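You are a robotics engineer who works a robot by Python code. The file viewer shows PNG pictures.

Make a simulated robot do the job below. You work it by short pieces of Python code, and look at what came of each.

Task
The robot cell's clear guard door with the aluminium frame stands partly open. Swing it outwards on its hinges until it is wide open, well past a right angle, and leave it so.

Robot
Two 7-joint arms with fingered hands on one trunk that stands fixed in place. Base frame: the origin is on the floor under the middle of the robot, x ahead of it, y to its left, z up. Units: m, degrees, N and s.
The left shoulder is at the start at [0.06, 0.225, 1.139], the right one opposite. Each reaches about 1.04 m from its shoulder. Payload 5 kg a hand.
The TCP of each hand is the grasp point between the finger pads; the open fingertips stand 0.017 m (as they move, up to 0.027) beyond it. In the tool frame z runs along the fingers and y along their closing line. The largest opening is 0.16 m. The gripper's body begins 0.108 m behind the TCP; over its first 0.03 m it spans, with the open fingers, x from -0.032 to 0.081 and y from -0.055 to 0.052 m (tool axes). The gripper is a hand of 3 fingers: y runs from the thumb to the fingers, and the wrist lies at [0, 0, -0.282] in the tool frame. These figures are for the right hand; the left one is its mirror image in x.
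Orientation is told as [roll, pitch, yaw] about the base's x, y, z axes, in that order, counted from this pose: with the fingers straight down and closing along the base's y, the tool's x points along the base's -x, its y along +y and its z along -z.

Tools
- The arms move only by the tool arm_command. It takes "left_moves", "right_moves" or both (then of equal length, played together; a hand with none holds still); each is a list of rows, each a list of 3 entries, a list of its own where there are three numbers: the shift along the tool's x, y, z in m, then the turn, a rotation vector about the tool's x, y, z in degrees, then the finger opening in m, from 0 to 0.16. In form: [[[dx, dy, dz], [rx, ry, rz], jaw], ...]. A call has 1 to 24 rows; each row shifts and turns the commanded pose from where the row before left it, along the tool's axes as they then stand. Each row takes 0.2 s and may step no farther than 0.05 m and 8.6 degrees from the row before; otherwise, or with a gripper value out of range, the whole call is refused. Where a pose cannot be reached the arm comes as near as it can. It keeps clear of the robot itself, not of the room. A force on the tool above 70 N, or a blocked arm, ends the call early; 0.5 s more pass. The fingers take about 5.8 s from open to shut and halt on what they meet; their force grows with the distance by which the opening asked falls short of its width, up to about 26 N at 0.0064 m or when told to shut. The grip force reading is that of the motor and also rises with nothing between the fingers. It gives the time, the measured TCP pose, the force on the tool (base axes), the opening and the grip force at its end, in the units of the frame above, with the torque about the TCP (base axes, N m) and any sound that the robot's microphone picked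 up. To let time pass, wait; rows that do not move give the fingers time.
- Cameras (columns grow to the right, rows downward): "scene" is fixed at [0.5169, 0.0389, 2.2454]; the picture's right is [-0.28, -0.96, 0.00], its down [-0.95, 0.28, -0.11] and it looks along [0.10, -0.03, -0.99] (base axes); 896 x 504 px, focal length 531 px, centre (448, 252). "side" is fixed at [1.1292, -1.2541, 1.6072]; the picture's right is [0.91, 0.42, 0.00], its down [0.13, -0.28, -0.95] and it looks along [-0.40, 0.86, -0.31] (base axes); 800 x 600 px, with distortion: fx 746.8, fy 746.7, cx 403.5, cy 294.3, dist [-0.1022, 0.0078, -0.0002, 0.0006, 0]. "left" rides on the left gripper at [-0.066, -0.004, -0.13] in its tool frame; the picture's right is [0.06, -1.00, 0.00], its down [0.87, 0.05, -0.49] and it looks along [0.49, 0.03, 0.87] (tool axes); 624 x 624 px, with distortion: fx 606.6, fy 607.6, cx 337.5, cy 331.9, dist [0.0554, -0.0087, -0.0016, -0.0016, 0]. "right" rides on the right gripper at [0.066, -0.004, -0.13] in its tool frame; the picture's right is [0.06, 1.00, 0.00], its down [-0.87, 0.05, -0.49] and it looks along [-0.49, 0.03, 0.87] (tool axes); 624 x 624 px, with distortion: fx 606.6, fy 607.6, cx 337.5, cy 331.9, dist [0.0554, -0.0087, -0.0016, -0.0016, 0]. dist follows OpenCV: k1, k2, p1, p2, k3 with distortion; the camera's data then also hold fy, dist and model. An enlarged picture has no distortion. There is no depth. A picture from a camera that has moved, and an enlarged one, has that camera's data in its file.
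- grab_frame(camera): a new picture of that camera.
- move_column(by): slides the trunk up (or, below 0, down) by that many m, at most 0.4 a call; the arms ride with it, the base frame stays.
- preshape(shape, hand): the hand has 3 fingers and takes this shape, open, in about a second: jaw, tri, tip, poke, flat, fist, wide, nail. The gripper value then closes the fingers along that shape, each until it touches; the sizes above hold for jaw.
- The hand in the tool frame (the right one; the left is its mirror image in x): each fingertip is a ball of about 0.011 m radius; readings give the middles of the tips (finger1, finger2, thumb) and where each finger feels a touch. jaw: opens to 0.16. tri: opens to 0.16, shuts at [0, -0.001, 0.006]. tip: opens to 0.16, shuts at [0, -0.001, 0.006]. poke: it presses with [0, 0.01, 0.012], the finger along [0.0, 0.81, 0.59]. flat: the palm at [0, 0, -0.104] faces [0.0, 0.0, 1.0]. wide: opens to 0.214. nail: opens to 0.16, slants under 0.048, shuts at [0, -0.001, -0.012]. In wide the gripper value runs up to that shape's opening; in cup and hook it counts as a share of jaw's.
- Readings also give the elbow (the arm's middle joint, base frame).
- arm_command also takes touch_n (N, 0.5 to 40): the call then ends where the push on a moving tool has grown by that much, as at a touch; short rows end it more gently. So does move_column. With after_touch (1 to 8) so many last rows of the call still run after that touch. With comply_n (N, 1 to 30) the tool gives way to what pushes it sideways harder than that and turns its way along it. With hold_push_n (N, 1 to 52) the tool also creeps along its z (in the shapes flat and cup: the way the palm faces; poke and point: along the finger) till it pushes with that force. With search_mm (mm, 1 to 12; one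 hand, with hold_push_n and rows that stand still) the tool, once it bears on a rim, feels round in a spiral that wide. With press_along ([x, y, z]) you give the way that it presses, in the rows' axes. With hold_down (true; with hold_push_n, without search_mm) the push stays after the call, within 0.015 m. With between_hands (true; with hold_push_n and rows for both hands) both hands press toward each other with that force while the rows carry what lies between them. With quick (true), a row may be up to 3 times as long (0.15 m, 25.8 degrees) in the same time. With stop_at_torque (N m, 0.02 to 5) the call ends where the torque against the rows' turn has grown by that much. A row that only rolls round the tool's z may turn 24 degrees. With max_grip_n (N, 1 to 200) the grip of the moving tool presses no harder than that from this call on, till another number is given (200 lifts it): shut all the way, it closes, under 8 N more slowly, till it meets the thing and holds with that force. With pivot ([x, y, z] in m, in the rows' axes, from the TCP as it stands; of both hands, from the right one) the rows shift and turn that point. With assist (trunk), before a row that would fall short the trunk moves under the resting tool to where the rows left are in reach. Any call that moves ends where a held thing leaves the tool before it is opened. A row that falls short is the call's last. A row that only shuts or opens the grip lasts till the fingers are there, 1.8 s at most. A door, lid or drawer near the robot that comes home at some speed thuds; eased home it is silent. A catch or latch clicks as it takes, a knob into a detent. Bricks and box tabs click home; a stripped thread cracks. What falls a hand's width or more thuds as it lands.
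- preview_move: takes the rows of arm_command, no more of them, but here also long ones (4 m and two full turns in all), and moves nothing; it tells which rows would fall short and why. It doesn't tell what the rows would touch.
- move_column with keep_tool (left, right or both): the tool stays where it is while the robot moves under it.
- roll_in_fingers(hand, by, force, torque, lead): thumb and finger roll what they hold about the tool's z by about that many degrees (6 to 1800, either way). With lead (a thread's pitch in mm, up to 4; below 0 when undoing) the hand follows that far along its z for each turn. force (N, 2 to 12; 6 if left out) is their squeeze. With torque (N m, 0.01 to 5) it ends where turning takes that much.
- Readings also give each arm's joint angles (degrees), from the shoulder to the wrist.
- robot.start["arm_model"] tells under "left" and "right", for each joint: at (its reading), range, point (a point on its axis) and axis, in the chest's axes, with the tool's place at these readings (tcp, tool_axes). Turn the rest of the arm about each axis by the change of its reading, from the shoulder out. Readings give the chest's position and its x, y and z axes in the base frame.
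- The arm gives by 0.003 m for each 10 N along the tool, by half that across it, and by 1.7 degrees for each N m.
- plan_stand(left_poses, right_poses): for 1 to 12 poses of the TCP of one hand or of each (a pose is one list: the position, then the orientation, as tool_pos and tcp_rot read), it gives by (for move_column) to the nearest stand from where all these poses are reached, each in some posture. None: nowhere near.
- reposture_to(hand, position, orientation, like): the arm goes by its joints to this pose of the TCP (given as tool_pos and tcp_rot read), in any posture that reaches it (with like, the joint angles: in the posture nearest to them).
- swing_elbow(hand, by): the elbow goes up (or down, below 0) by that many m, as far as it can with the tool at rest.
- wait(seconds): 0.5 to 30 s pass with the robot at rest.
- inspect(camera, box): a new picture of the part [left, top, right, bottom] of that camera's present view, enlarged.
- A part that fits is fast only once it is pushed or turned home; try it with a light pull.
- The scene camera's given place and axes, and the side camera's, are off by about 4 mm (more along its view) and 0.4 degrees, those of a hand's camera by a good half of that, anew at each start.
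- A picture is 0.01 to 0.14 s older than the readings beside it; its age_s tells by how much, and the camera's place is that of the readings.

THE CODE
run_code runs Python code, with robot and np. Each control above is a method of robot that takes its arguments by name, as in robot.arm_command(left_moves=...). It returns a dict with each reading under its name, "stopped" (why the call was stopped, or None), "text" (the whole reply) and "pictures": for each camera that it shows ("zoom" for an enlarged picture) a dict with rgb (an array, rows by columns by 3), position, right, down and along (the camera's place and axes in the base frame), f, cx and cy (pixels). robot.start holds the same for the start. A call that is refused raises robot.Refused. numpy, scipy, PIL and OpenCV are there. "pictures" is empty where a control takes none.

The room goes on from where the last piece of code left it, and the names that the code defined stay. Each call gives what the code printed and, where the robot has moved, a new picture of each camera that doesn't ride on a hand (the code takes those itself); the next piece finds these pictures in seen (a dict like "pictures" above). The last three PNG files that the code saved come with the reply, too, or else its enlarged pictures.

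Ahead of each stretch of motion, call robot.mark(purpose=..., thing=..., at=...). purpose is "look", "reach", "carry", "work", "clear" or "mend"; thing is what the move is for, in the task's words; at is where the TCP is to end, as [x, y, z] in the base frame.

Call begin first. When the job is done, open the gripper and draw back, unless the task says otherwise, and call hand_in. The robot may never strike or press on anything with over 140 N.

Request:
begin()

```text
The code runs in /workdir/runs/start0.
time: 0.0
left_tool_pos: [0.5531, 0.201, 1.2101]
left_tcp_rot: [0.0, -0.1, -0.1]
left_wrist_force: [-0.3, -0.4, 0.7]
left_ft_torque: [-0.01, 0.0, 0.01]
left_finger_gap: 0.1601
left_gripper_force: 0.0
left_shape: jaw
left_fingertips: [[-0.0149, 0.0912, 0.006], [0.0154, 0.0915, 0.0055], [0.0004, -0.0916, 0.0046]]
left_joint angles: [-16.2, 18.0, 0.0, 85.7, -49.8, 99.2, 79.4]
left_elbow: [0.2184, 0.3085, 1.5011]
right_tool_pos: [0.4979, -0.184, 1.2446]
right_tcp_rot: [0.0, 0.0, 0.0]
right_wrist_force: [-0.2, 0.4, 0.0]
right_ft_torque: [-0.05, -0.01, 0.02]
right_finger_gap: 0.1598
right_gripper_force: 0.1
right_shape: jaw
right_fingertips: [[0.0143, 0.0907, 0.007], [-0.0154, 0.0893, 0.0071], [-0.0003, -0.0921, 0.0045]]
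right_joint angles: [-24.9, 11.3, -4.4, 90.8, -50.2, 103.2, -99.1]
right_elbow: [0.167, -0.3135, 1.5207]
trunk travel left (down, up): [-0.527, 0.063]
chest position: [0.0003, 0.0004, 1.1398]
chest axes: [[1.0, -0.0002, -0.0001], [0.0002, 1.0, 0.0], [0.0001, 0.0, 1.0]]
at 0 s; pictures: scene, side
```

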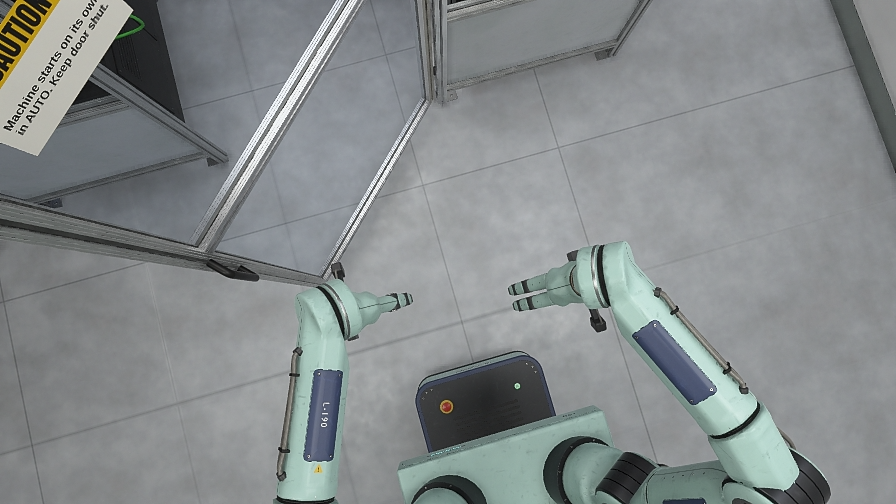

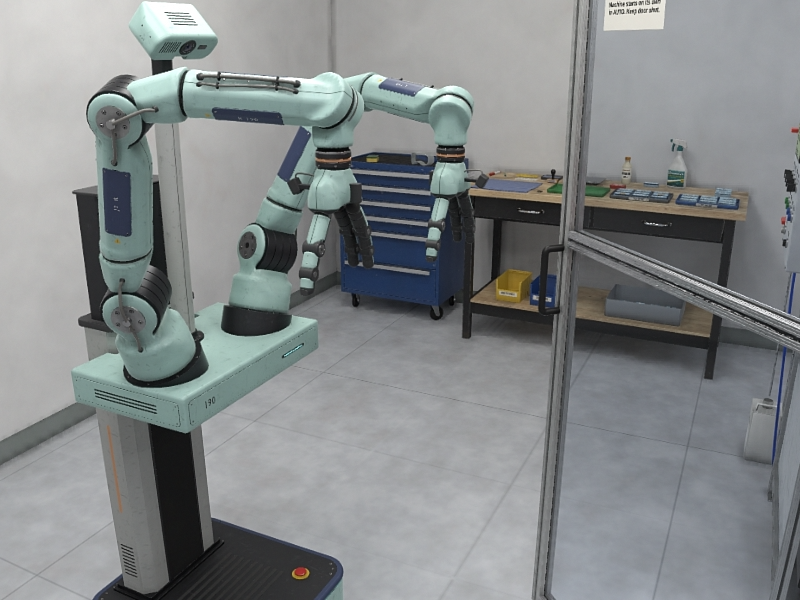

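```python
from PIL import Image
import json
print({k:(v if k not in('pictures',) else list(v)) for k,v in robot.start.items()})
for c in ['scene','side']:
    p=robot.start['pictures'][c]; print({k:v for k,v in p.items() if k!='rgb'})
    Image.fromarray(p['rgb']).resize((p['rgb'].shape[1]*2,p['rgb'].shape[0]*2),Image.LANCZOS).save(c+'0.png')
```

```text
{'stopped': None, 'text': 'time: 0.0\nleft_tool_pos: [0.5531, 0.201, 1.2101]\nleft_tcp_rot: [0.0, -0.1, -0.1]\nleft_wrist_force: [-0.3, -0.4, 0.7]\nleft_ft_torque: [-0.01, 0.0, 0.01]\nleft_finger_gap: 0.1601\nleft_gripper_force: 0.0\nleft_shape: jaw\nleft_fingertips: [[-0.0149, 0.0912, 0.006], [0.0154, 0.0915, 0.0055], [0.0004, -0.0916, 0.0046]]\nleft_joint angles: [-16.2, 18.0, 0.0, 85.7, -49.8, 99.2, 79.4]\nleft_elbow: [0.2184, 0.3085, 1.5011]\nright_tool_pos: [0.4979, -0.184, 1.2446]\nright_tcp_rot: [0.0, 0.0, 0.0]\nright_wrist_force: [-0.2, 0.4, 0.0]\nright_ft_torque: [-0.05, -0.01, 0.02]\nright_finger_gap: 0.1598\nright_gripper_force: 0.1\nright_shape: jaw\nright_fingertips: [[0.0143, 0.0907, 0.007], [-0.0154, 0.0893, 0.0071], [-0.0003, -0.0921, 0.0045]]\nright_joint angles: [-24.9, 11.3, -4.4, 90.8, -50.2, 103.2, -99.1]\nright_elbow: [0.167, -0.3135, 1.5207]\ntrunk travel left (down, up): [-0.527, 0.063]\nchest position: [0.0003, 0.0004, 1.1398]\nchest axes: [[1.0, -0.0002, -0.0001], [0.0002, 1.0, 0.0], [0.0001, 0.0, 1.0]]', 'time': 0.0, 'left_tool_pos': [0.5531, 0.201, 1.2101], 'left_tcp_rot': [0.0, -0.1, -0.1], 'left_wrist_force': [-0.3, -0.4, 0.7], 'left_ft_torque': [-0.01, 0.0, 0.01], 'left_finger_gap': 0.1601, 'left_gripper_force': 0.0, 'left_shape': 'jaw', 'left_fingertips': [[-0.0149, 0.0912, 0.006], [0.0154, 0.0915, 0.0055], [0.0004, -0.0916, 0.0046]], 'left_joint angles': [-16.2, 18.0, 0.0, 85.7, -49.8, 99.2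, 79.4], 'left_elbow': [0.2184, 0.3085, 1.5011], 'right_tool_pos': [0.4979, -0.184, 1.2446], 'right_tcp_rot': [0.0, 0.0, 0.0], 'right_wrist_force': [-0.2, 0.4, 0.0], 'right_ft_torque': [-0.05, -0.01, 0.02], 'right_finger_gap': 0.1598, 'right_gripper_force': 0.1, 'right_shape': 'jaw', 'right_fingertips': [[0.0143, 0.0907, 0.007], [-0.0154, 0.0893, 0.0071], [-0.0003, -0.0921, 0.0045]], 'right_joint angles': [-24.9, 11.3, -4.4, 90.8, -50.2, 103.2, -99.1], 'right_elbow': [0.167, -0.3135, 1.5207], 'trunk travel left (down, up)': [-0.527, 0.063], 'chest position': [0.0003, 0.0004, 1.1398], 'chest axes': [[1.0, -0.0002, -0.0001], [0.0002, 1.0, 0.0], [0.0001, 0.0, 1.0]], 'pictures': ['scene', 'right', 'left', 'side'], 'arm_model': {'left': {'at': [-16.21, 18.01, 0.01, 85.75, -49.84, 99.19, 79.38], 'range': [[-129.0, 129.0], [-84.0, 118.0], [-147.0, 147.0], [2.0, 147.0], [-164.0, 164.0], [-164.0, 164.0], [-172.0, 172.0]], 'point': [[0.0599, 0.1662, -0.1603], [0.0599, 0.2248, 0.0001], [0.0957, 0.2543, 0.1113], [0.2147, 0.3094, 0.3631], [0.329, 0.2819, 0.3847], [0.5531, 0.201, 0.3534], [0.5531, 0.201, 0.2834]], 'axis': [[-0.0001, 0.3429, 0.9394], [0.2792, 0.902, -0.3292], [-0.2968, -0.245, -0.923], [0.2794, 0.902, -0.3293], [-0.9327, 0.3364, 0.1302], [-0.1594, 0.8511, 0.5002], [-0.0001, 0.0, 1.0]], 'slides': [False, False, False, False, False, False, False], 'tcp': [0.5531, 0.201, 0.0717], 'tool_axes': [[-1.0, 0.0002, -0.0001], [0.0002, 1.0, 0.0], [0.0001, 0.0, -1.0]]}, 'right': {'at': [-24.88, 11.31, -4.42, 90.77, -50.17, 103.16, -99.12], 'range': [[-129.0, 129.0], [-84.0, 118.0], [-147.0, 147.0], [2.0, 147.0], [-164.0, 164.0], [-164.0, 164.0], [-172.0, 172.0]], 'point': [[0.0599, -0.1663, -0.1603], [0.0599, -0.2248, 0.0001], [0.0813, -0.256, 0.1145], [0.1671, -0.3137, 0.3788], [0.2782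, -0.2793, 0.4068], [0.4985, -0.1853, 0.3877], [0.4985, -0.1853, 0.3177]], 'axis': [[0.0001, 0.3429, -0.9394], [-0.4207, 0.8522, 0.3111], [0.1779, -0.2588, 0.9494], [-0.3509, 0.8847, 0.3069], [0.9169, 0.3912, -0.0793], [0.1375, 0.855, -0.5002], [0.0001, 0.0, -1.0]], 'slides': [False, False, False, False, False, False, False], 'tcp': [0.4985, -0.1853, 0.106], 'tool_axes': [[-1.0, 0.0002, -0.0001], [0.0002, 1.0, 0.0], [0.0001, 0.0, -1.0]]}}}
{'position': array([0.5169, 0.0389, 2.2454]), 'right': array([-0.2798, -0.9601,  0.    ]), 'down': array([-0.9547,  0.2782, -0.1057]), 'along': array([ 0.1015, -0.0296, -0.9944]), 'f': 530.9, 'cx': 448.0, 'cy': 252.0, 'age_s': 0.113}
{'position': array([ 1.1292, -1.2541,  1.6072]), 'right': array([0.9053, 0.4247, 0.    ]), 'down': array([ 0.1329, -0.2834, -0.9497]), 'along': array([-0.4033,  0.8599, -0.313 ]), 'f': 746.8, 'cx': 403.5, 'cy': 294.3, 'fy': 746.7, 'dist': array([-0.1022,  0.0078, -0.0002,  0.0006,  0.    ]), 'model': 'radial', 'age_s': 0.096}
at 0 s; pictures: scene0.png, side0.png
```

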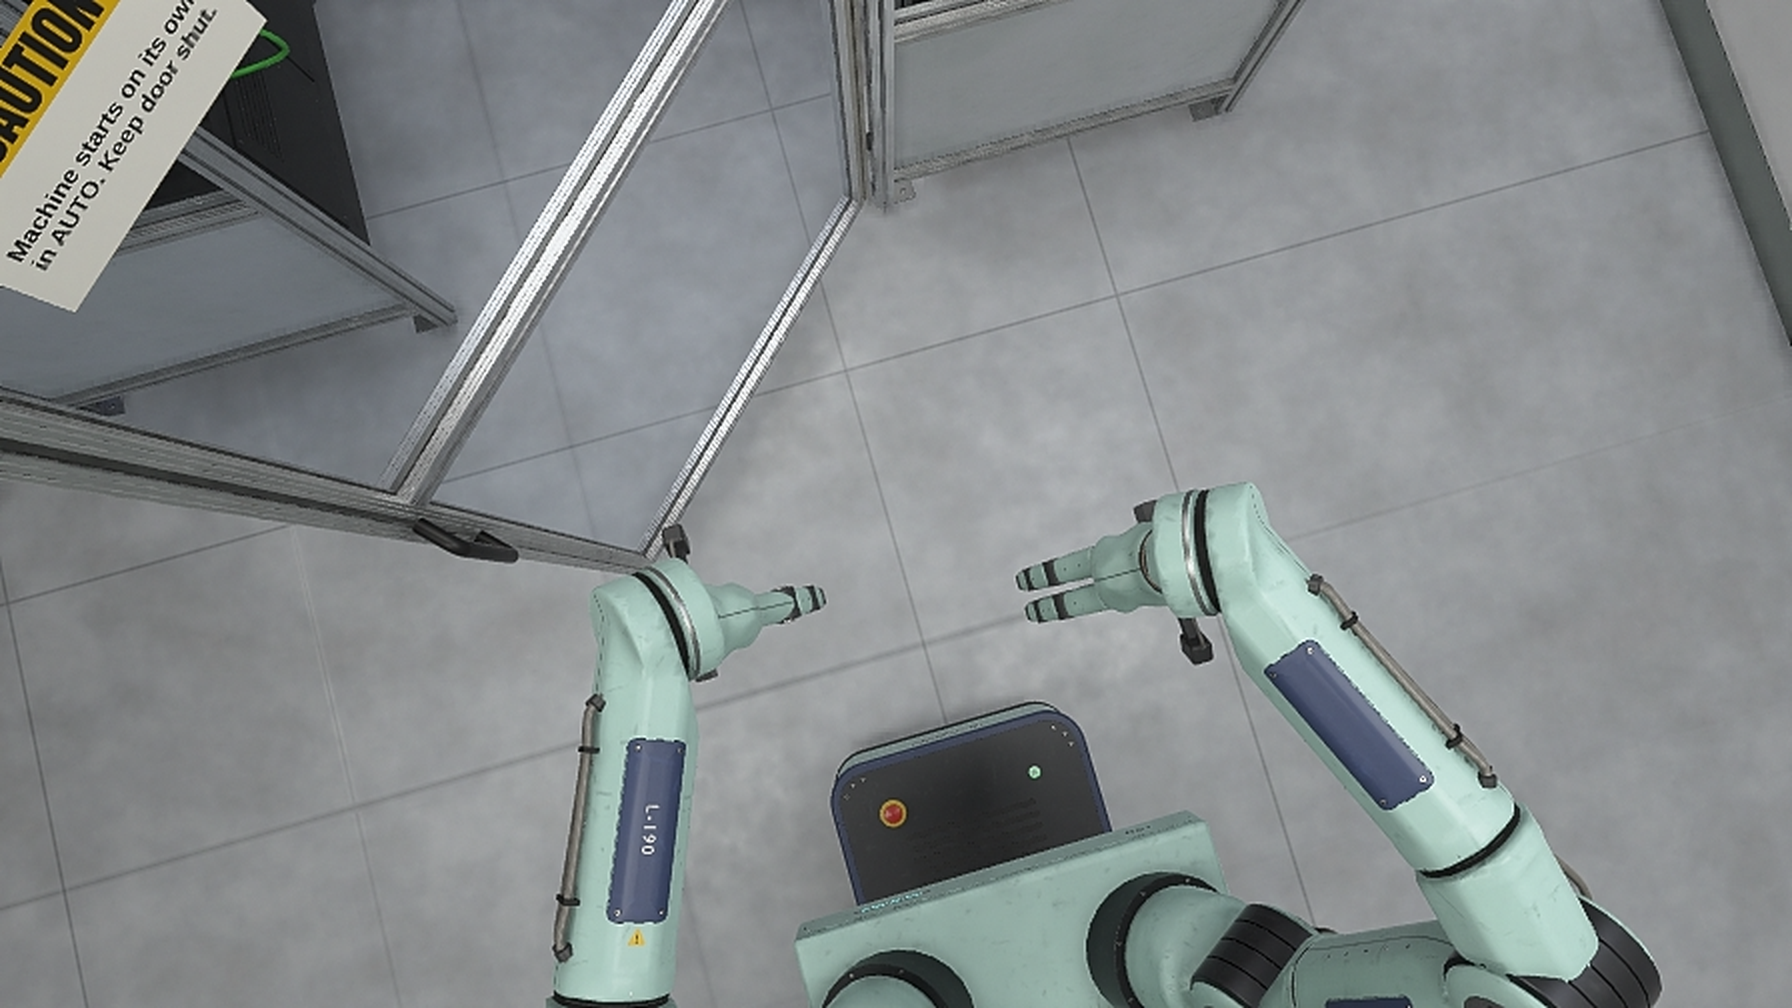

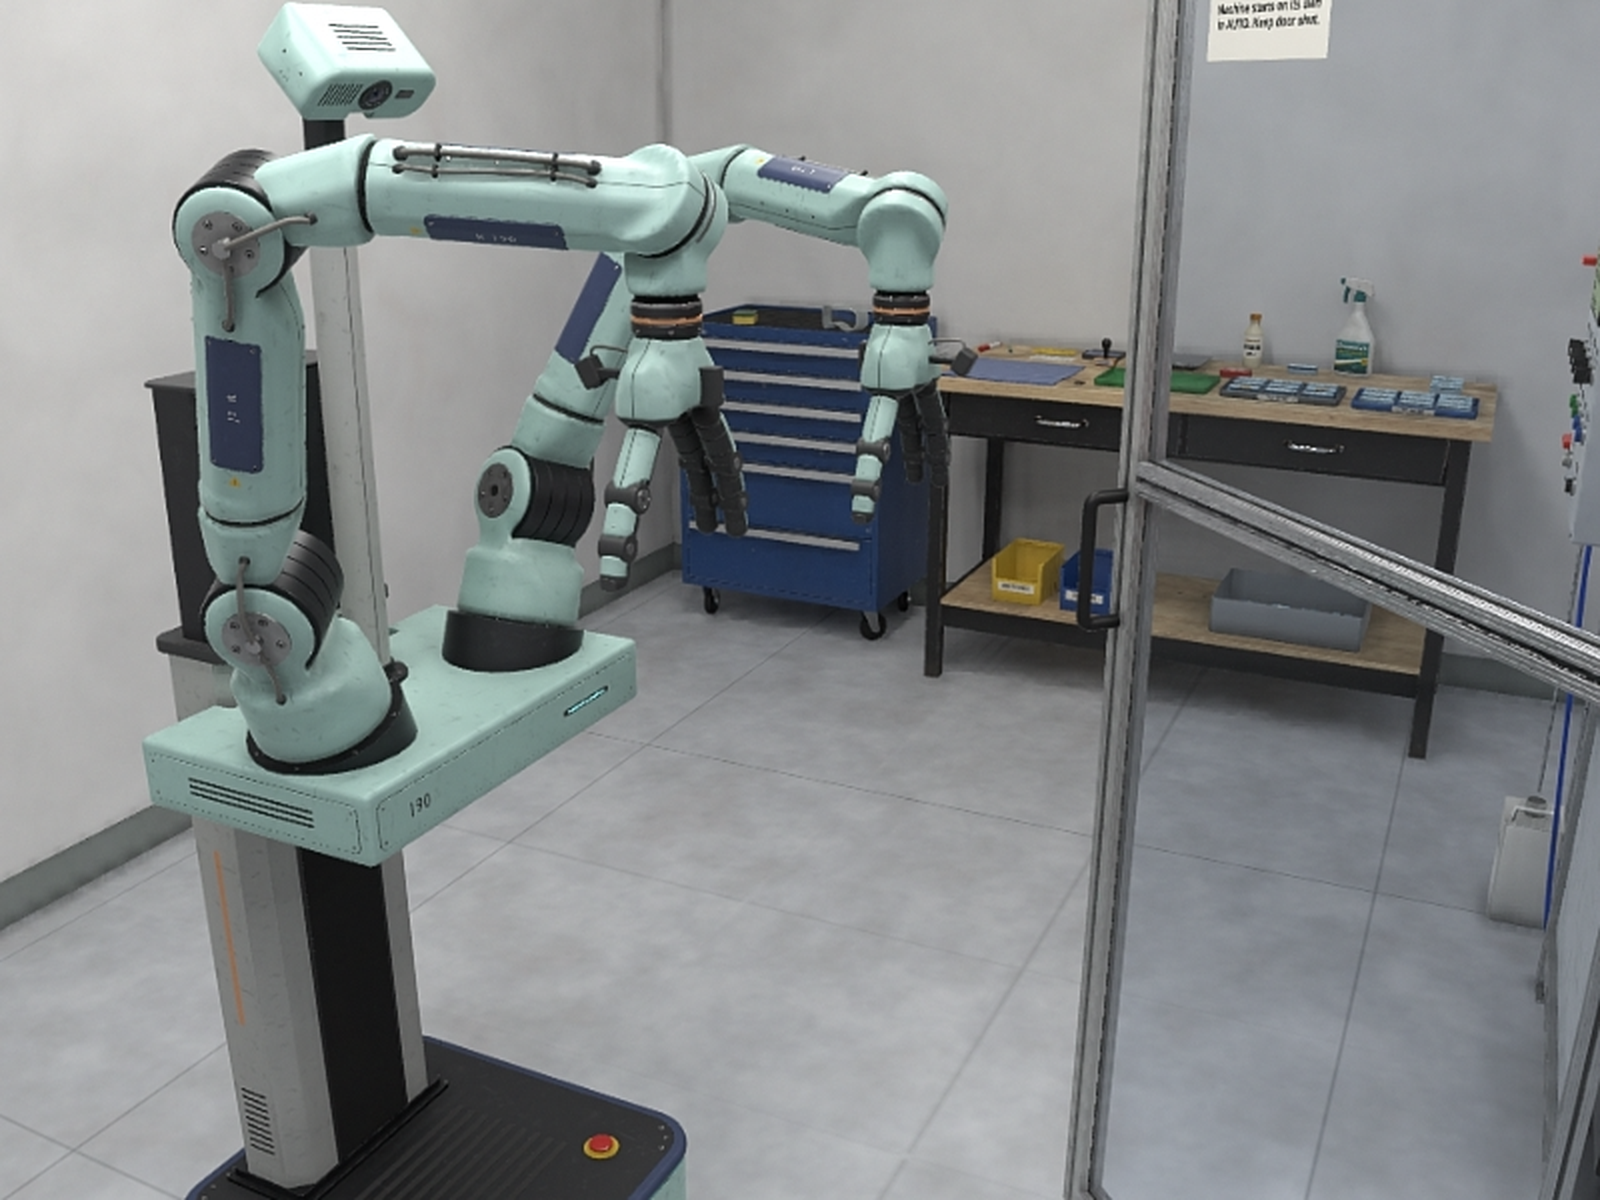

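```python
Z={}
for n,c,b in [('h_sc','scene',[170,215,290,305]),('h_si','side',[505,215,625,335]),('hinge','scene',[380,10,500,130])]:
    r=robot.inspect(camera=c,box=b); p=r['pictures']['zoom']; Z[n]=p
    print(n,p['rgb'].shape,{k:v for k,v in p.items() if k!='rgb'})
    Image.fromarray(p['rgb']).save(n+'.png')
```

```text
h_sc (504, 896, 3) {'position': array([0.5169, 0.0389, 2.2454]), 'right': array([-0.2798, -0.9601,  0.    ]), 'down': array([-0.9547,  0.2782, -0.1057]), 'along': array([ 0.1015, -0.0296, -0.9944]), 'f': 2972.9, 'cx': 1668.8, 'cy': 207.2, 'age_s': 0.113}
h_si (602, 800, 3) {'position': array([ 1.1292, -1.2541,  1.6072]), 'right': array([0.9053, 0.4247, 0.    ]), 'down': array([ 0.1329, -0.2834, -0.9497]), 'along': array([-0.4033,  0.8599, -0.313 ]), 'f': 3706.6, 'cx': -407.5, 'cy': 397.3, 'age_s': 0.096}
hinge (504, 896, 3) {'position': array([0.5169, 0.0389, 2.2454]), 'right': array([-0.2798, -0.9601,  0.    ]), 'down': array([-0.9547,  0.2782, -0.1057]), 'along': array([ 0.1015, -0.0296, -0.9944]), 'f': 2229.7, 'cx': 481.6, 'cy': 1016.4, 'age_s': 0.113}
at 0 s; pictures: h_sc.png, h_si.png, hinge.png
```

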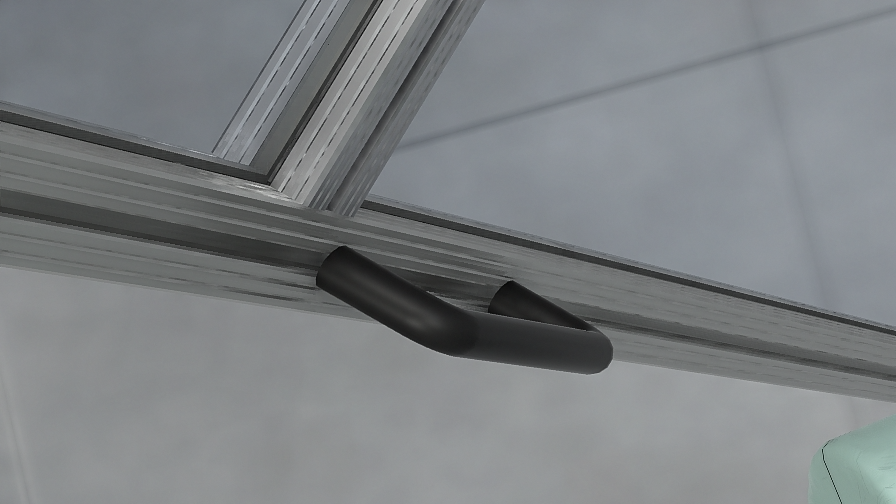

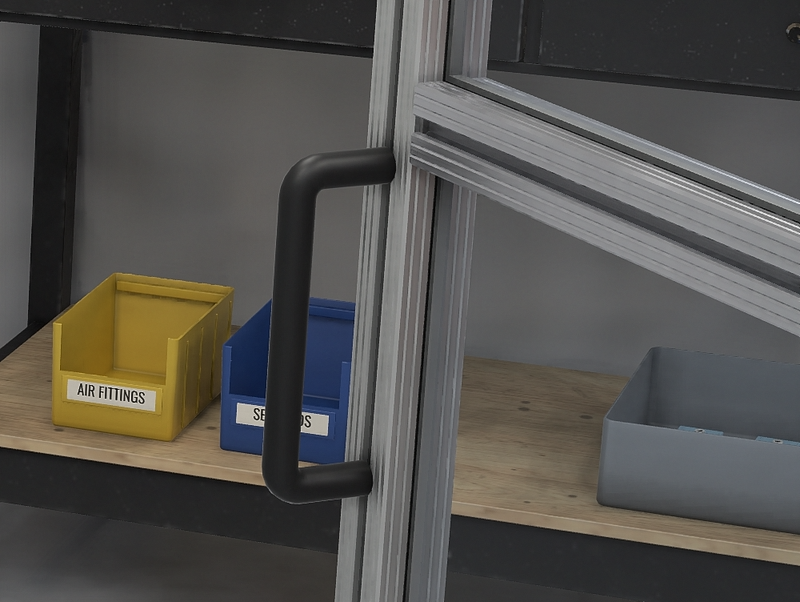

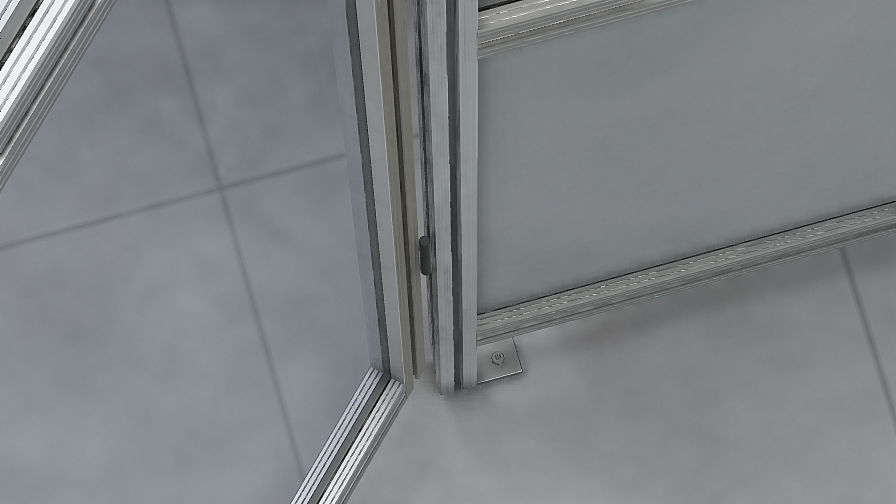

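```python
import cv2
def ray(p,u,v):
    if 'dist' in p and p['dist'] is not None:
        K=np.array([[p['f'],0,p['cx']],[0,p.get('fy',p['f']),p['cy']],[0,0,1]])
        x,y=cv2.undistortPoints(np.array([[[u,v]]],float),K,np.array(p['dist']))[0,0]
    else: x,y=(u-p['cx'])/p['f'],(v-p['cy'])/p['f']
    d=x*np.array(p['right'])+y*np.array(p['down'])+np.array(p['along'])
    return np.array(p['position']),d/np.linalg.norm(d)
def tri(*rs):
    A=sum(np.eye(3)-np.outer(d,d) for o,d in rs); b=sum((np.eye(3)-np.outer(d,d))@o for o,d in rs)
    X=np.linalg.solve(A,b); return X,[round(float(np.linalg.norm(np.cross(X-o,d))),4) for o,d in rs]
def onz(r,z): o,d=r; return o+d*(z-o[2])/d[2]
def proj(p,X):
    X=np.atleast_2d(X)-p['position']; x=X@p['right']/(X@p['along']); y=X@p['down']/(X@p['along'])
    if 'dist' in p:
        k1,k2,p1,p2,k3=p['dist']; r2=x*x+y*y; s=1+k1*r2+k2*r2*r2
        x,y=x*s+2*p1*x*y+p2*(r2+2*x*x), y*s+p1*(r2+2*y*y)+2*p2*x*y
    return np.stack([p['f']*x+p['cx'],p.get('fy',p['f'])*y+p['cy']],1)
np.set_printoptions(precision=4,suppress=True)
a,b=Z['h_sc'],Z['h_si']
print('top corner',tri(ray(a,455,333),ray(b,298,173)))
print('bot corner',tri(ray(a,595,353),ray(b,281,487)))
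print('top foot',tri(ray(a,332,266),ray(b,390,165)))
print('bot foot',tri(ray(a,503,298),ray(b,366,478)))
S=robot.start['pictures']['scene']; D=robot.start['pictures']['side']
print('hinge post foot',onz(ray(Z['hinge'],441,394),0),onz(ray(Z['hinge'],478,386),0))
print('latch post foot',onz(ray(S,228,161),0))
print('right post foot',onz(ray(S,613,56),0))
for z in [0,.05,.1,.15,.2,.3,.4]:
    print(z,'hinge',onz(ray(Z['hinge'],425,256),z),'doorbot',onz(ray(Z['hinge'],410,392),z), onz(ray(S,326,281),z))
for c in ['left','right']:
    Image.fromarray(robot.start['pictures'][c]['rgb']).save(c+'.png')
```

```text
top corner (array([0.7066, 0.4469, 1.1541]), [0.0019, 0.0019])
bot corner (array([0.7084, 0.4517, 0.9936]), [0.0037, 0.0037])
top foot (array([0.7427, 0.4845, 1.1534]), [0.0027, 0.0027])
bot foot (array([0.7423, 0.4837, 0.9931]), [0.0032, 0.0032])
hinge post foot [ 1.3851 -0.17    0.    ] [ 1.3826 -0.2095  0.    ]
latch post foot [1.3934 0.7762 0.    ]
right post foot [ 1.3795 -0.9734  0.    ]
0 hinge [ 1.5342 -0.1956  0.    ] doorbot [ 1.3962 -0.1395  0.    ] [0.772  0.5019 0.    ]
0.05 hinge [ 1.5115 -0.1904  0.05  ] doorbot [ 1.3767 -0.1356  0.05  ] [0.7664 0.4916 0.05  ]
0.1 hinge [ 1.4889 -0.1852  0.1   ] doorbot [ 1.3571 -0.1316  0.1   ] [0.7607 0.4813 0.1   ]
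0.15 hinge [ 1.4662 -0.18    0.15  ] doorbot [ 1.3375 -0.1276  0.15  ] [0.755 0.471 0.15 ]
0.2 hinge [ 1.4436 -0.1747  0.2   ] doorbot [ 1.3179 -0.1237  0.2   ] [0.7493 0.4606 0.2   ]
0.3 hinge [ 1.3983 -0.1643  0.3   ] doorbot [ 1.2788 -0.1157  0.3   ] [0.738 0.44  0.3  ]
0.4 hinge [ 1.353  -0.1539  0.4   ] doorbot [ 1.2396 -0.1078  0.4   ] [0.7266 0.4194 0.4   ]
at 0 s; pictures: left.png, right.png
```

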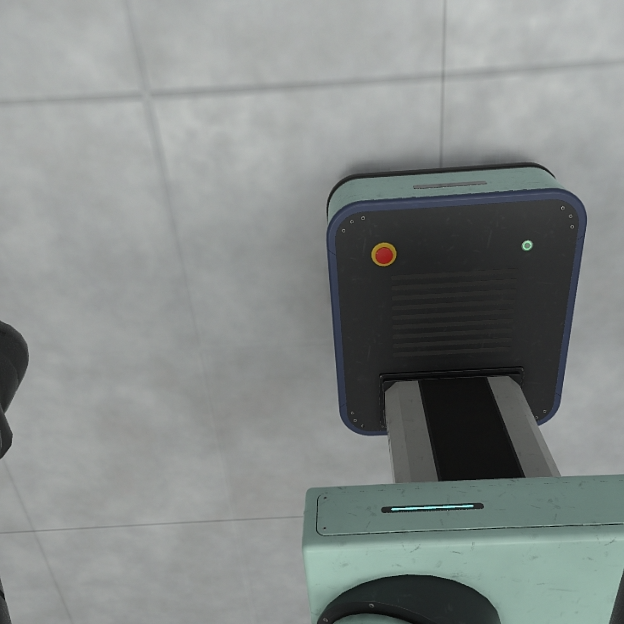

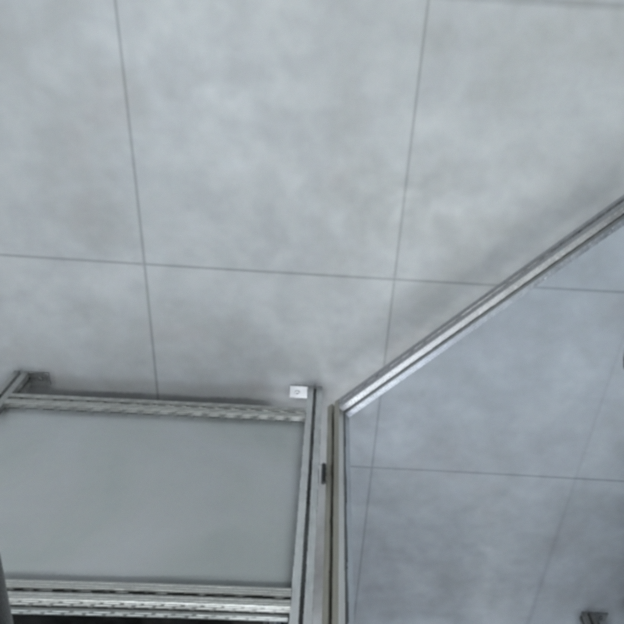

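```python
for n,c,b in [('hinge_r','right',[255,365,395,505]),('hand_si','side',[270,130,410,310]),('edge_si','side',[480,480,640,600])]:
    r=robot.inspect(camera=c,box=b); p=r['pictures']['zoom']; Z[n]=p
    print(n,p['rgb'].shape,{k:v for k,v in p.items() if k!='rgb'})
    Image.fromarray(p['rgb']).save(n+'.png')
```

```text
hinge_r (624, 624, 3) {'position': array([ 0.4329, -0.1887,  1.3755]), 'right': array([-0.0617,  0.9981, -0.0001]), 'down': array([0.8693, 0.0537, 0.4914]), 'along': array([ 0.4905,  0.0302, -0.871 ]), 'f': 2706.4, 'cx': 367.2, 'cy': -146.0, 'age_s': 0.089}
hand_si (602, 800, 3) {'position': array([ 1.1292, -1.2541,  1.6072]), 'right': array([0.9053, 0.4247, 0.    ]), 'down': array([ 0.1329, -0.2834, -0.9497]), 'along': array([-0.4033,  0.8599, -0.313 ]), 'f': 2475.1, 'cx': 612.3, 'cy': 549.2, 'age_s': 0.096}
edge_si (602, 800, 3) {'position': array([ 1.1292, -1.2541,  1.6072]), 'right': array([0.9053, 0.4247, 0.    ]), 'down': array([ 0.1329, -0.2834, -0.9497]), 'along': array([-0.4033,  0.8599, -0.313 ]), 'f': 3524.9, 'cx': -355.9, 'cy': -883.5, 'age_s': 0.096}
at 0 s; pictures: hinge_r.png, hand_si.png, edge_si.png
```

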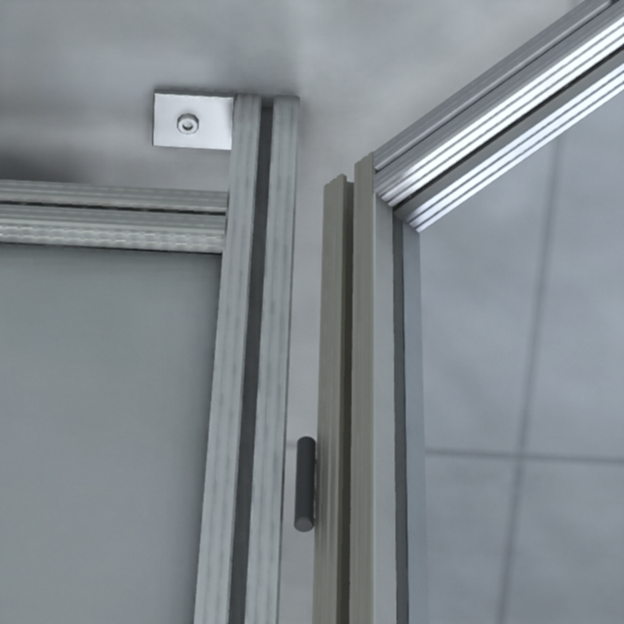

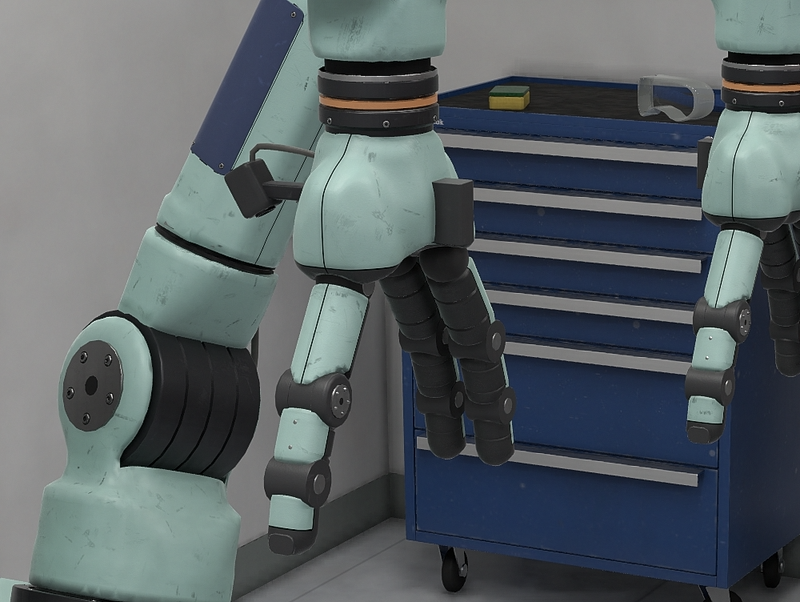

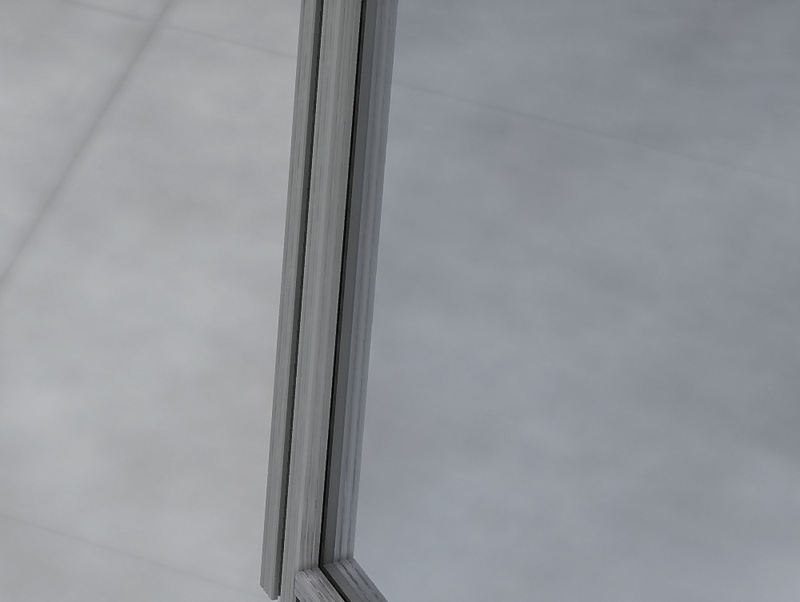

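```python
from scipy.spatial.transform import Rotation as Rot
from scipy.optimize import least_squares
hr=Z['hinge_r']
print('pin top',tri(ray(hr,304,523),ray(Z['hinge'],424.5,241)))
print('pin bot',tri(ray(hr,306,443),ray(Z['hinge'],425.5,271)))
print('bolt',tri(ray(hr,187,124),ray(Z['hinge'],497.5,357)))
print('post foot r',onz(ray(hr,299,96),0),onz(ray(hr,235,94),0))
print('door corner',tri(ray(hr,325,184),ray(Z['hinge'],419,377)))
print('free corner',tri(ray(Z['edge_si'],261,586),ray(S,324,284)))
print('base front',onz(ray(S,420,385),0.3),onz(ray(S,530,353),0.3))
print('chest corner',tri(ray(S,399,462),ray(D,318,321)),tri(ray(S,597,406),ray(D,186,405)))
AM=robot.start['arm_model']
def fk(side,q,chest=np.array([0,0,1.1398])):
    m=AM[side]; R=np.eye(3); t=np.zeros(3); pts=[]
    for i in range(7):
        p=np.array(m['point'][i]); ax=np.array(m['axis'][i]); ax/=np.linalg.norm(ax)
        pts.append(R@p+t+chest)
        Ri=Rot.from_rotvec(ax*np.radians(q[i]-m['at'][i])).as_matrix()
        t=t+R@(p-Ri@p); R=R@Ri
    return R@np.array(m['tcp'])+t+chest, R@np.array(m['tool_axes']).T, np.array(pts)
for q4 in [2,10,20,30,60,90,120,147]:
    q=list(AM['right']['at']); q[3]=q4
    _,_,P=fk('right',q); print(q4,np.linalg.norm(P[5]-P[1]))
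```

```text
pin top (array([ 1.3796, -0.161 ,  0.3712]), [0.0008, 0.0008])
pin bot (array([ 1.3789, -0.1606,  0.3136]), [0.0013, 0.0013])
bolt (array([ 1.4102, -0.2397, -0.0069]), [0.001, 0.001])
post foot r [ 1.3805 -0.1723 -0.    ] [ 1.3815 -0.2116  0.    ]
door corner (array([ 1.3736, -0.1502,  0.0951]), [0.0055, 0.0055])
free corner (array([0.7385, 0.4863, 0.1019]), [0.0134, 0.0134])
base front [0.2827 0.2118 0.3   ] [ 0.2804 -0.2007  0.3   ]
chest corner (array([0.1986, 0.245 , 0.9584]), [0.0082, 0.0082]) (array([ 0.1881, -0.2428,  0.9421]), [0.0068, 0.0068])
2 0.7562405286207026
10 0.7589169780103403
20 0.75708411147957
30 0.7495126820970042
60 0.6931689668625521
90 0.5898670309817344
120 0.44683662212937514
147 0.29270860459777465
at 0 s; pictures: none, as the robot has not moved
```

```python
H=np.array([1.379,-0.161]); 
def uv(th): t=np.radians(th); return np.array([-np.sin(t),np.cos(t)]),np.array([-np.cos(t),-np.sin(t)])
RU,RN=0.9065,0.044
def bar(th): u,n=uv(th); return H+RU*u+RN*n
print(bar(45))
def Rh(psi,up,pitch=0):
    z=np.array([np.cos(np.radians(psi)),np.sin(np.radians(psi)),0]); x=np.array([0,0,1. if up else -1.]); y=np.cross(z,x)
    R=np.stack([x,y,z],1)
    return Rot.from_rotvec(np.cross([0,0,1],z)*np.radians(pitch)).as_matrix()@R
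R0=np.diag([-1.,1,-1])
def rpy2R(r): return Rot.from_euler('xyz',r,degrees=True).as_matrix()@R0
def R2rpy(R): return Rot.from_matrix(R@R0.T).as_euler('xyz',degrees=True)
def ik(side,p,R,q0,chest=np.array([0,0,1.1398])):
    lo,hi=np.array(AM[side]['range']).T
    def f(q):
        t,Rq,_=fk(side,q,chest); return np.r_[(t-p)*100,Rot.from_matrix(Rq@R.T).as_rotvec()*30,(q-q0)*0.003]
    s=least_squares(f,np.clip(q0,lo+1e-3,hi-1e-3),bounds=(lo,hi)); return s.x,np.linalg.norm(s.fun[:6])
def rows_from(p0,R0_,poses):
    rows=[]; p,R=np.array(p0),R0_
    for (p1,R1,j) in poses:
        rows.append([(R.T@(p1-p)).tolist(),np.degrees(Rot.from_matrix(R.T@R1).as_rotvec()).tolist(),float(j)]); p,R=p1,R1
    return rows
def slerp(Ra,Rb,s): return Ra@Rot.from_rotvec(Rot.from_matrix(Ra.T@Rb).as_rotvec()*s).as_matrix()
st=robot.start
pr0,Rr0=np.array(st['right_tool_pos']),rpy2R(st['right_tcp_rot'])
pl0,Rl0=np.array(st['left_tool_pos']),rpy2R(st['left_tcp_rot'])
for up in [False,True]:
    print('camera up',up)
    q=np.array(st['right_joint angles'])
    Rg=Rh(15,up); pg=np.r_[bar(45),1.075]-0.1*Rg[:,2]
    for s in np.linspace(0,1,21)[1:]:
        q,e=ik('right',pr0+(pg-pr0)*s,slerp(Rr0,Rg,s),q)
    print('pre',q.round(),round(e,3),fk('right',q)[2][3])
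    for th in np.arange(45,124,2.5):
        al=np.interp(th,[45,90,122],[30,30,80])
        q,e=ik('right',np.r_[bar(th),1.075],Rh(th-al,up),q)
        if th%5==0: P=fk('right',q)[2]; print(th,round(al),q.round(),round(e,3),'elb',P[3].round(2),'wr',P[5].round(2))
```

```text
[0.7069 0.4489]
camera up False
pre [ -71.   79.  -14.   76. -138.   70.   37.] 0.0 [0.2006 0.1158 1.3043]
45.0 30 [ -61.   88.  -13.   53. -135.   60.   29.] 0.002 elb [0.26 0.11 1.24] wr [0.43 0.38 1.08]
50.0 30 [ -65.   75.  -16.   83. -152.   67.   48.] 0.001 elb [0.24 0.09 1.32] wr [0.39 0.29 1.08]
55.0 30 [ -72.   69.  -24.  105. -164.   72.   65.] 0.002 elb [0.2  0.08 1.37] wr [0.36 0.2  1.08]
60.0 30 [ -99.   88.  -56.  120. -164.   61.  112.] 2.249 elb [0.03 0.15 1.27] wr [0.32 0.14 1.06]
65.0 30 [-111.  109.  -62.  132. -164.   67.  138.] 5.659 elb [-0.04  0.17  1.13] wr [0.28 0.06 1.02]
70.0 30 [-113.  118.  -57.  143. -164.   83.  145.] 7.859 elb [-0.04  0.16  1.06] wr [ 0.26 -0.02  1.  ]
75.0 30 [-104.  118.  -51.  147. -164.  102.  138.] 10.956 elb [0.   0.17 1.06] wr [ 0.25 -0.08  0.98]
80.0 30 [ -94.  118.  -47.  147. -164.  119.  130.] 15.797 elb [0.07 0.17 1.06] wr [ 0.25 -0.11  0.95]
85.0 30 [ -85.  118.  -46.  147. -164.  129.  126.] 21.259 elb [0.12 0.17 1.06] wr [ 0.25 -0.14  0.93]
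90.0 30 [ -76.  118.  -48.  147. -164.  136.  128.] 26.895 elb [0.17 0.15 1.05] wr [ 0.26 -0.17  0.93]
95.0 38 [ -63.  118.  -54.  147. -164.  138.  132.] 29.375 elb [0.24 0.12 1.04] wr [ 0.27 -0.21  0.93]
100.0 46 [ -50.  118.  -62.  147. -164.  140.  140.] 31.314 elb [0.31 0.08 1.03] wr [ 0.27 -0.27  0.95]
105.0 53 [  34.  118. -147.   97. -164.  164.  161.] 14.891 elb [ 0.36 -0.38  0.91] wr [ 0.37 -0.69  1.08]
110.0 61 [  37.  118. -147.   87. -164.  157.  155.] 11.657 elb [ 0.34 -0.4   0.91] wr [ 0.37 -0.73  1.04]
115.0 69 [  40.  118. -147.   82. -164.  151.  152.] 9.548 elb [ 0.33 -0.41  0.9 ] wr [ 0.37 -0.75  1.01]
120.0 77 [  43.  112. -147.   68. -164.  142.  149.] 9.486 elb [ 0.33 -0.45  0.93] wr [ 0.39 -0.79  1.  ]
camera up True
pre [-101.  115.  -84.   76.  164.  -10.   26.] 0.001 [0.0295 0.1756 1.1002]
45.0 30 [-82. 114. -88.  53. 164. -18.  27.] 0.002 elb [0.15 0.17 1.11] wr [0.43 0.38 1.07]
50.0 30 [-97. 118. -90.  83. 164.   7.  21.] 0.88 elb [0.06 0.17 1.08] wr [0.39 0.3  1.09]
55.0 30 [-106.  118.  -86.  105.  164.   30.    9.] 1.995 elb [0.   0.17 1.08] wr [0.35 0.21 1.1 ]
60.0 30 [-110.  118.  -83.  123.  164.   53.   -4.] 2.04 elb [-0.02  0.17  1.08] wr [0.33 0.11 1.1 ]
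65.0 30 [-108.  118.  -79.  137.  164.   79.  -18.] 1.048 elb [-0.01  0.17  1.08] wr [0.31 0.02 1.09]
70.0 30 [-99. 118. -76. 147. 159. 109. -34.] 0.447 elb [0.04 0.17 1.08] wr [ 0.3  -0.07  1.07]
75.0 30 [-76. 118. -80. 147. 124. 164. -74.] 3.892 elb [0.18 0.15 1.07] wr [ 0.33 -0.17  1.06]
80.0 30 [-72. 118. -79. 147. 128. 164. -74.] 9.05 elb [0.21 0.14 1.07] wr [ 0.33 -0.19  1.04]
85.0 30 [-66. 118. -81. 147. 130. 164. -73.] 15.211 elb [0.24 0.13 1.06] wr [ 0.34 -0.21  1.04]
90.0 30 [-58. 118. -84. 147. 131. 164. -70.] 21.056 elb [0.28 0.1  1.06] wr [ 0.34 -0.25  1.04]
95.0 38 [-48. 118. -89. 147. 133. 164. -66.] 23.309 elb [0.33 0.06 1.04] wr [ 0.33 -0.29  1.05]
100.0 46 [  17.  118. -147.  102.  164.  164.  -31.] 20.687 elb [ 0.41 -0.29  0.95] wr [ 0.45 -0.59  1.13]
105.0 53 [  25.  118. -147.   97.  164.  164.  -36.] 16.675 elb [ 0.39 -0.33  0.93] wr [ 0.43 -0.64  1.1 ]
110.0 61 [  30.  118. -147.   93.  164.  164.  -40.] 12.407 elb [ 0.37 -0.36  0.92] wr [ 0.4  -0.68  1.07]
115.0 69 [  39.  108. -147.   71.  164.  164.  -49.] 7.984 elb [ 0.35 -0.44  0.96] wr [ 0.41 -0.77  1.06]
120.0 77 [  48.   95. -147.   43.  158.  164.  -61.] 1.848 elb [ 0.31 -0.52  1.03] wr [ 0.42 -0.86  1.07]
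at 0 s; pictures: none, as the robot has not moved
```

```python
import time
pL=np.array([0.22,0.66,1.22]); RL=rpy2R([0,0,60])
def prev(up,dz,als,ths=(45,90,122),pitch=0,verbose=False,thend=122):
    Rg=Rh(45-als[0],up,pitch); pg=np.r_[bar(45),1.075+dz]
    pre=pg-0.1*Rg[:,2]
    poses=[(pr0+(pre-pr0)*0.3,slerp(Rr0,Rg,.3),0.1),(pre,Rg,.05),(pg,Rg,.05)]
    for th in np.linspace(45,thend,20)[1:]:
        poses.append((np.r_[bar(th),1.075+dz],Rh(th-np.interp(th,ths,als),up,pitch),.05))
    lp=[(pl0+(pL-pl0)*.6,slerp(Rl0,RL,.6),.16)]+[(pL,RL,.16)]*(len(poses)-1)
    r=robot.preview_move(left_moves=rows_from(pl0,Rl0,lp),right_moves=rows_from(pr0,Rr0,poses))
    return r
t=time.time(); r=prev(False,0,(30,30,80)); print(time.time()-t, list(r)); print(r['text'])
r=prev(False,0.3,(30,30,80)); print(r['text'])
r=prev(True,0.3,(30,30,80)); print(r['text'])
```

```text
1.4070148468017578 ['stopped', 'text', 'right hand would fall short', 'left fingertips at the last pose, as now bent (base frame)', 'right fingertips at the last pose, as now bent (base frame)', 'pictures']
right hand would fall short: row 6, 7, 8, 9, 10, 11, 12, 13, 14, 15, 16, 17, 18, 19, 20, 21, 22 (row 6: joint 5 at its end (1 is at the shoulder); short by 0.005 m and 0.0 degrees; another posture of the arm reaches the last pose; with assist the robot looks for a place from which the rows are in reach)
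left fingertips at the last pose, as now bent (base frame): [[0.148, 0.718, 1.215], [0.133, 0.692, 1.215], [0.299, 0.614, 1.216]]
right fingertips at the last pose, as now bent (base frame): [[0.579, -0.608, 1.06], [0.579, -0.608, 1.09], [0.699, -0.745, 1.075]]
right hand would fall short: row 22 (row 22: the arm is stretched; short by 0.022 m and 1.0 degrees; no clear posture reaches the last pose from here; it does with the tool turned by [0.0, 0.0, -30.0] degrees about the base axes; with assist the robot looks for a place from which the rows are in reach)
left fingertips at the last pose, as now bent (base frame): [[0.148, 0.718, 1.215], [0.133, 0.692, 1.215], [0.299, 0.614, 1.216]]
right fingertips at the last pose, as now bent (base frame): [[0.579, -0.608, 1.36], [0.579, -0.608, 1.39], [0.699, -0.745, 1.375]]
right hand would fall short: row 22 (row 22: the arm is stretched; short by 0.019 m and 1.0 degrees; no clear posture reaches the last pose from here; it does with the tool turned by [14.0, -16.0, -21.0] degrees about the base axes; with assist the robot looks for a place from which the rows are in reach)
left fingertips at the last pose, as now bent (base frame): [[0.148, 0.718, 1.215], [0.133, 0.692, 1.215], [0.299, 0.614, 1.216]]
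right fingertips at the last pose, as now bent (base frame): [[0.699, -0.742, 1.39], [0.699, -0.742, 1.36], [0.576, -0.608, 1.375]]
at 0 s; pictures: scene, side
```

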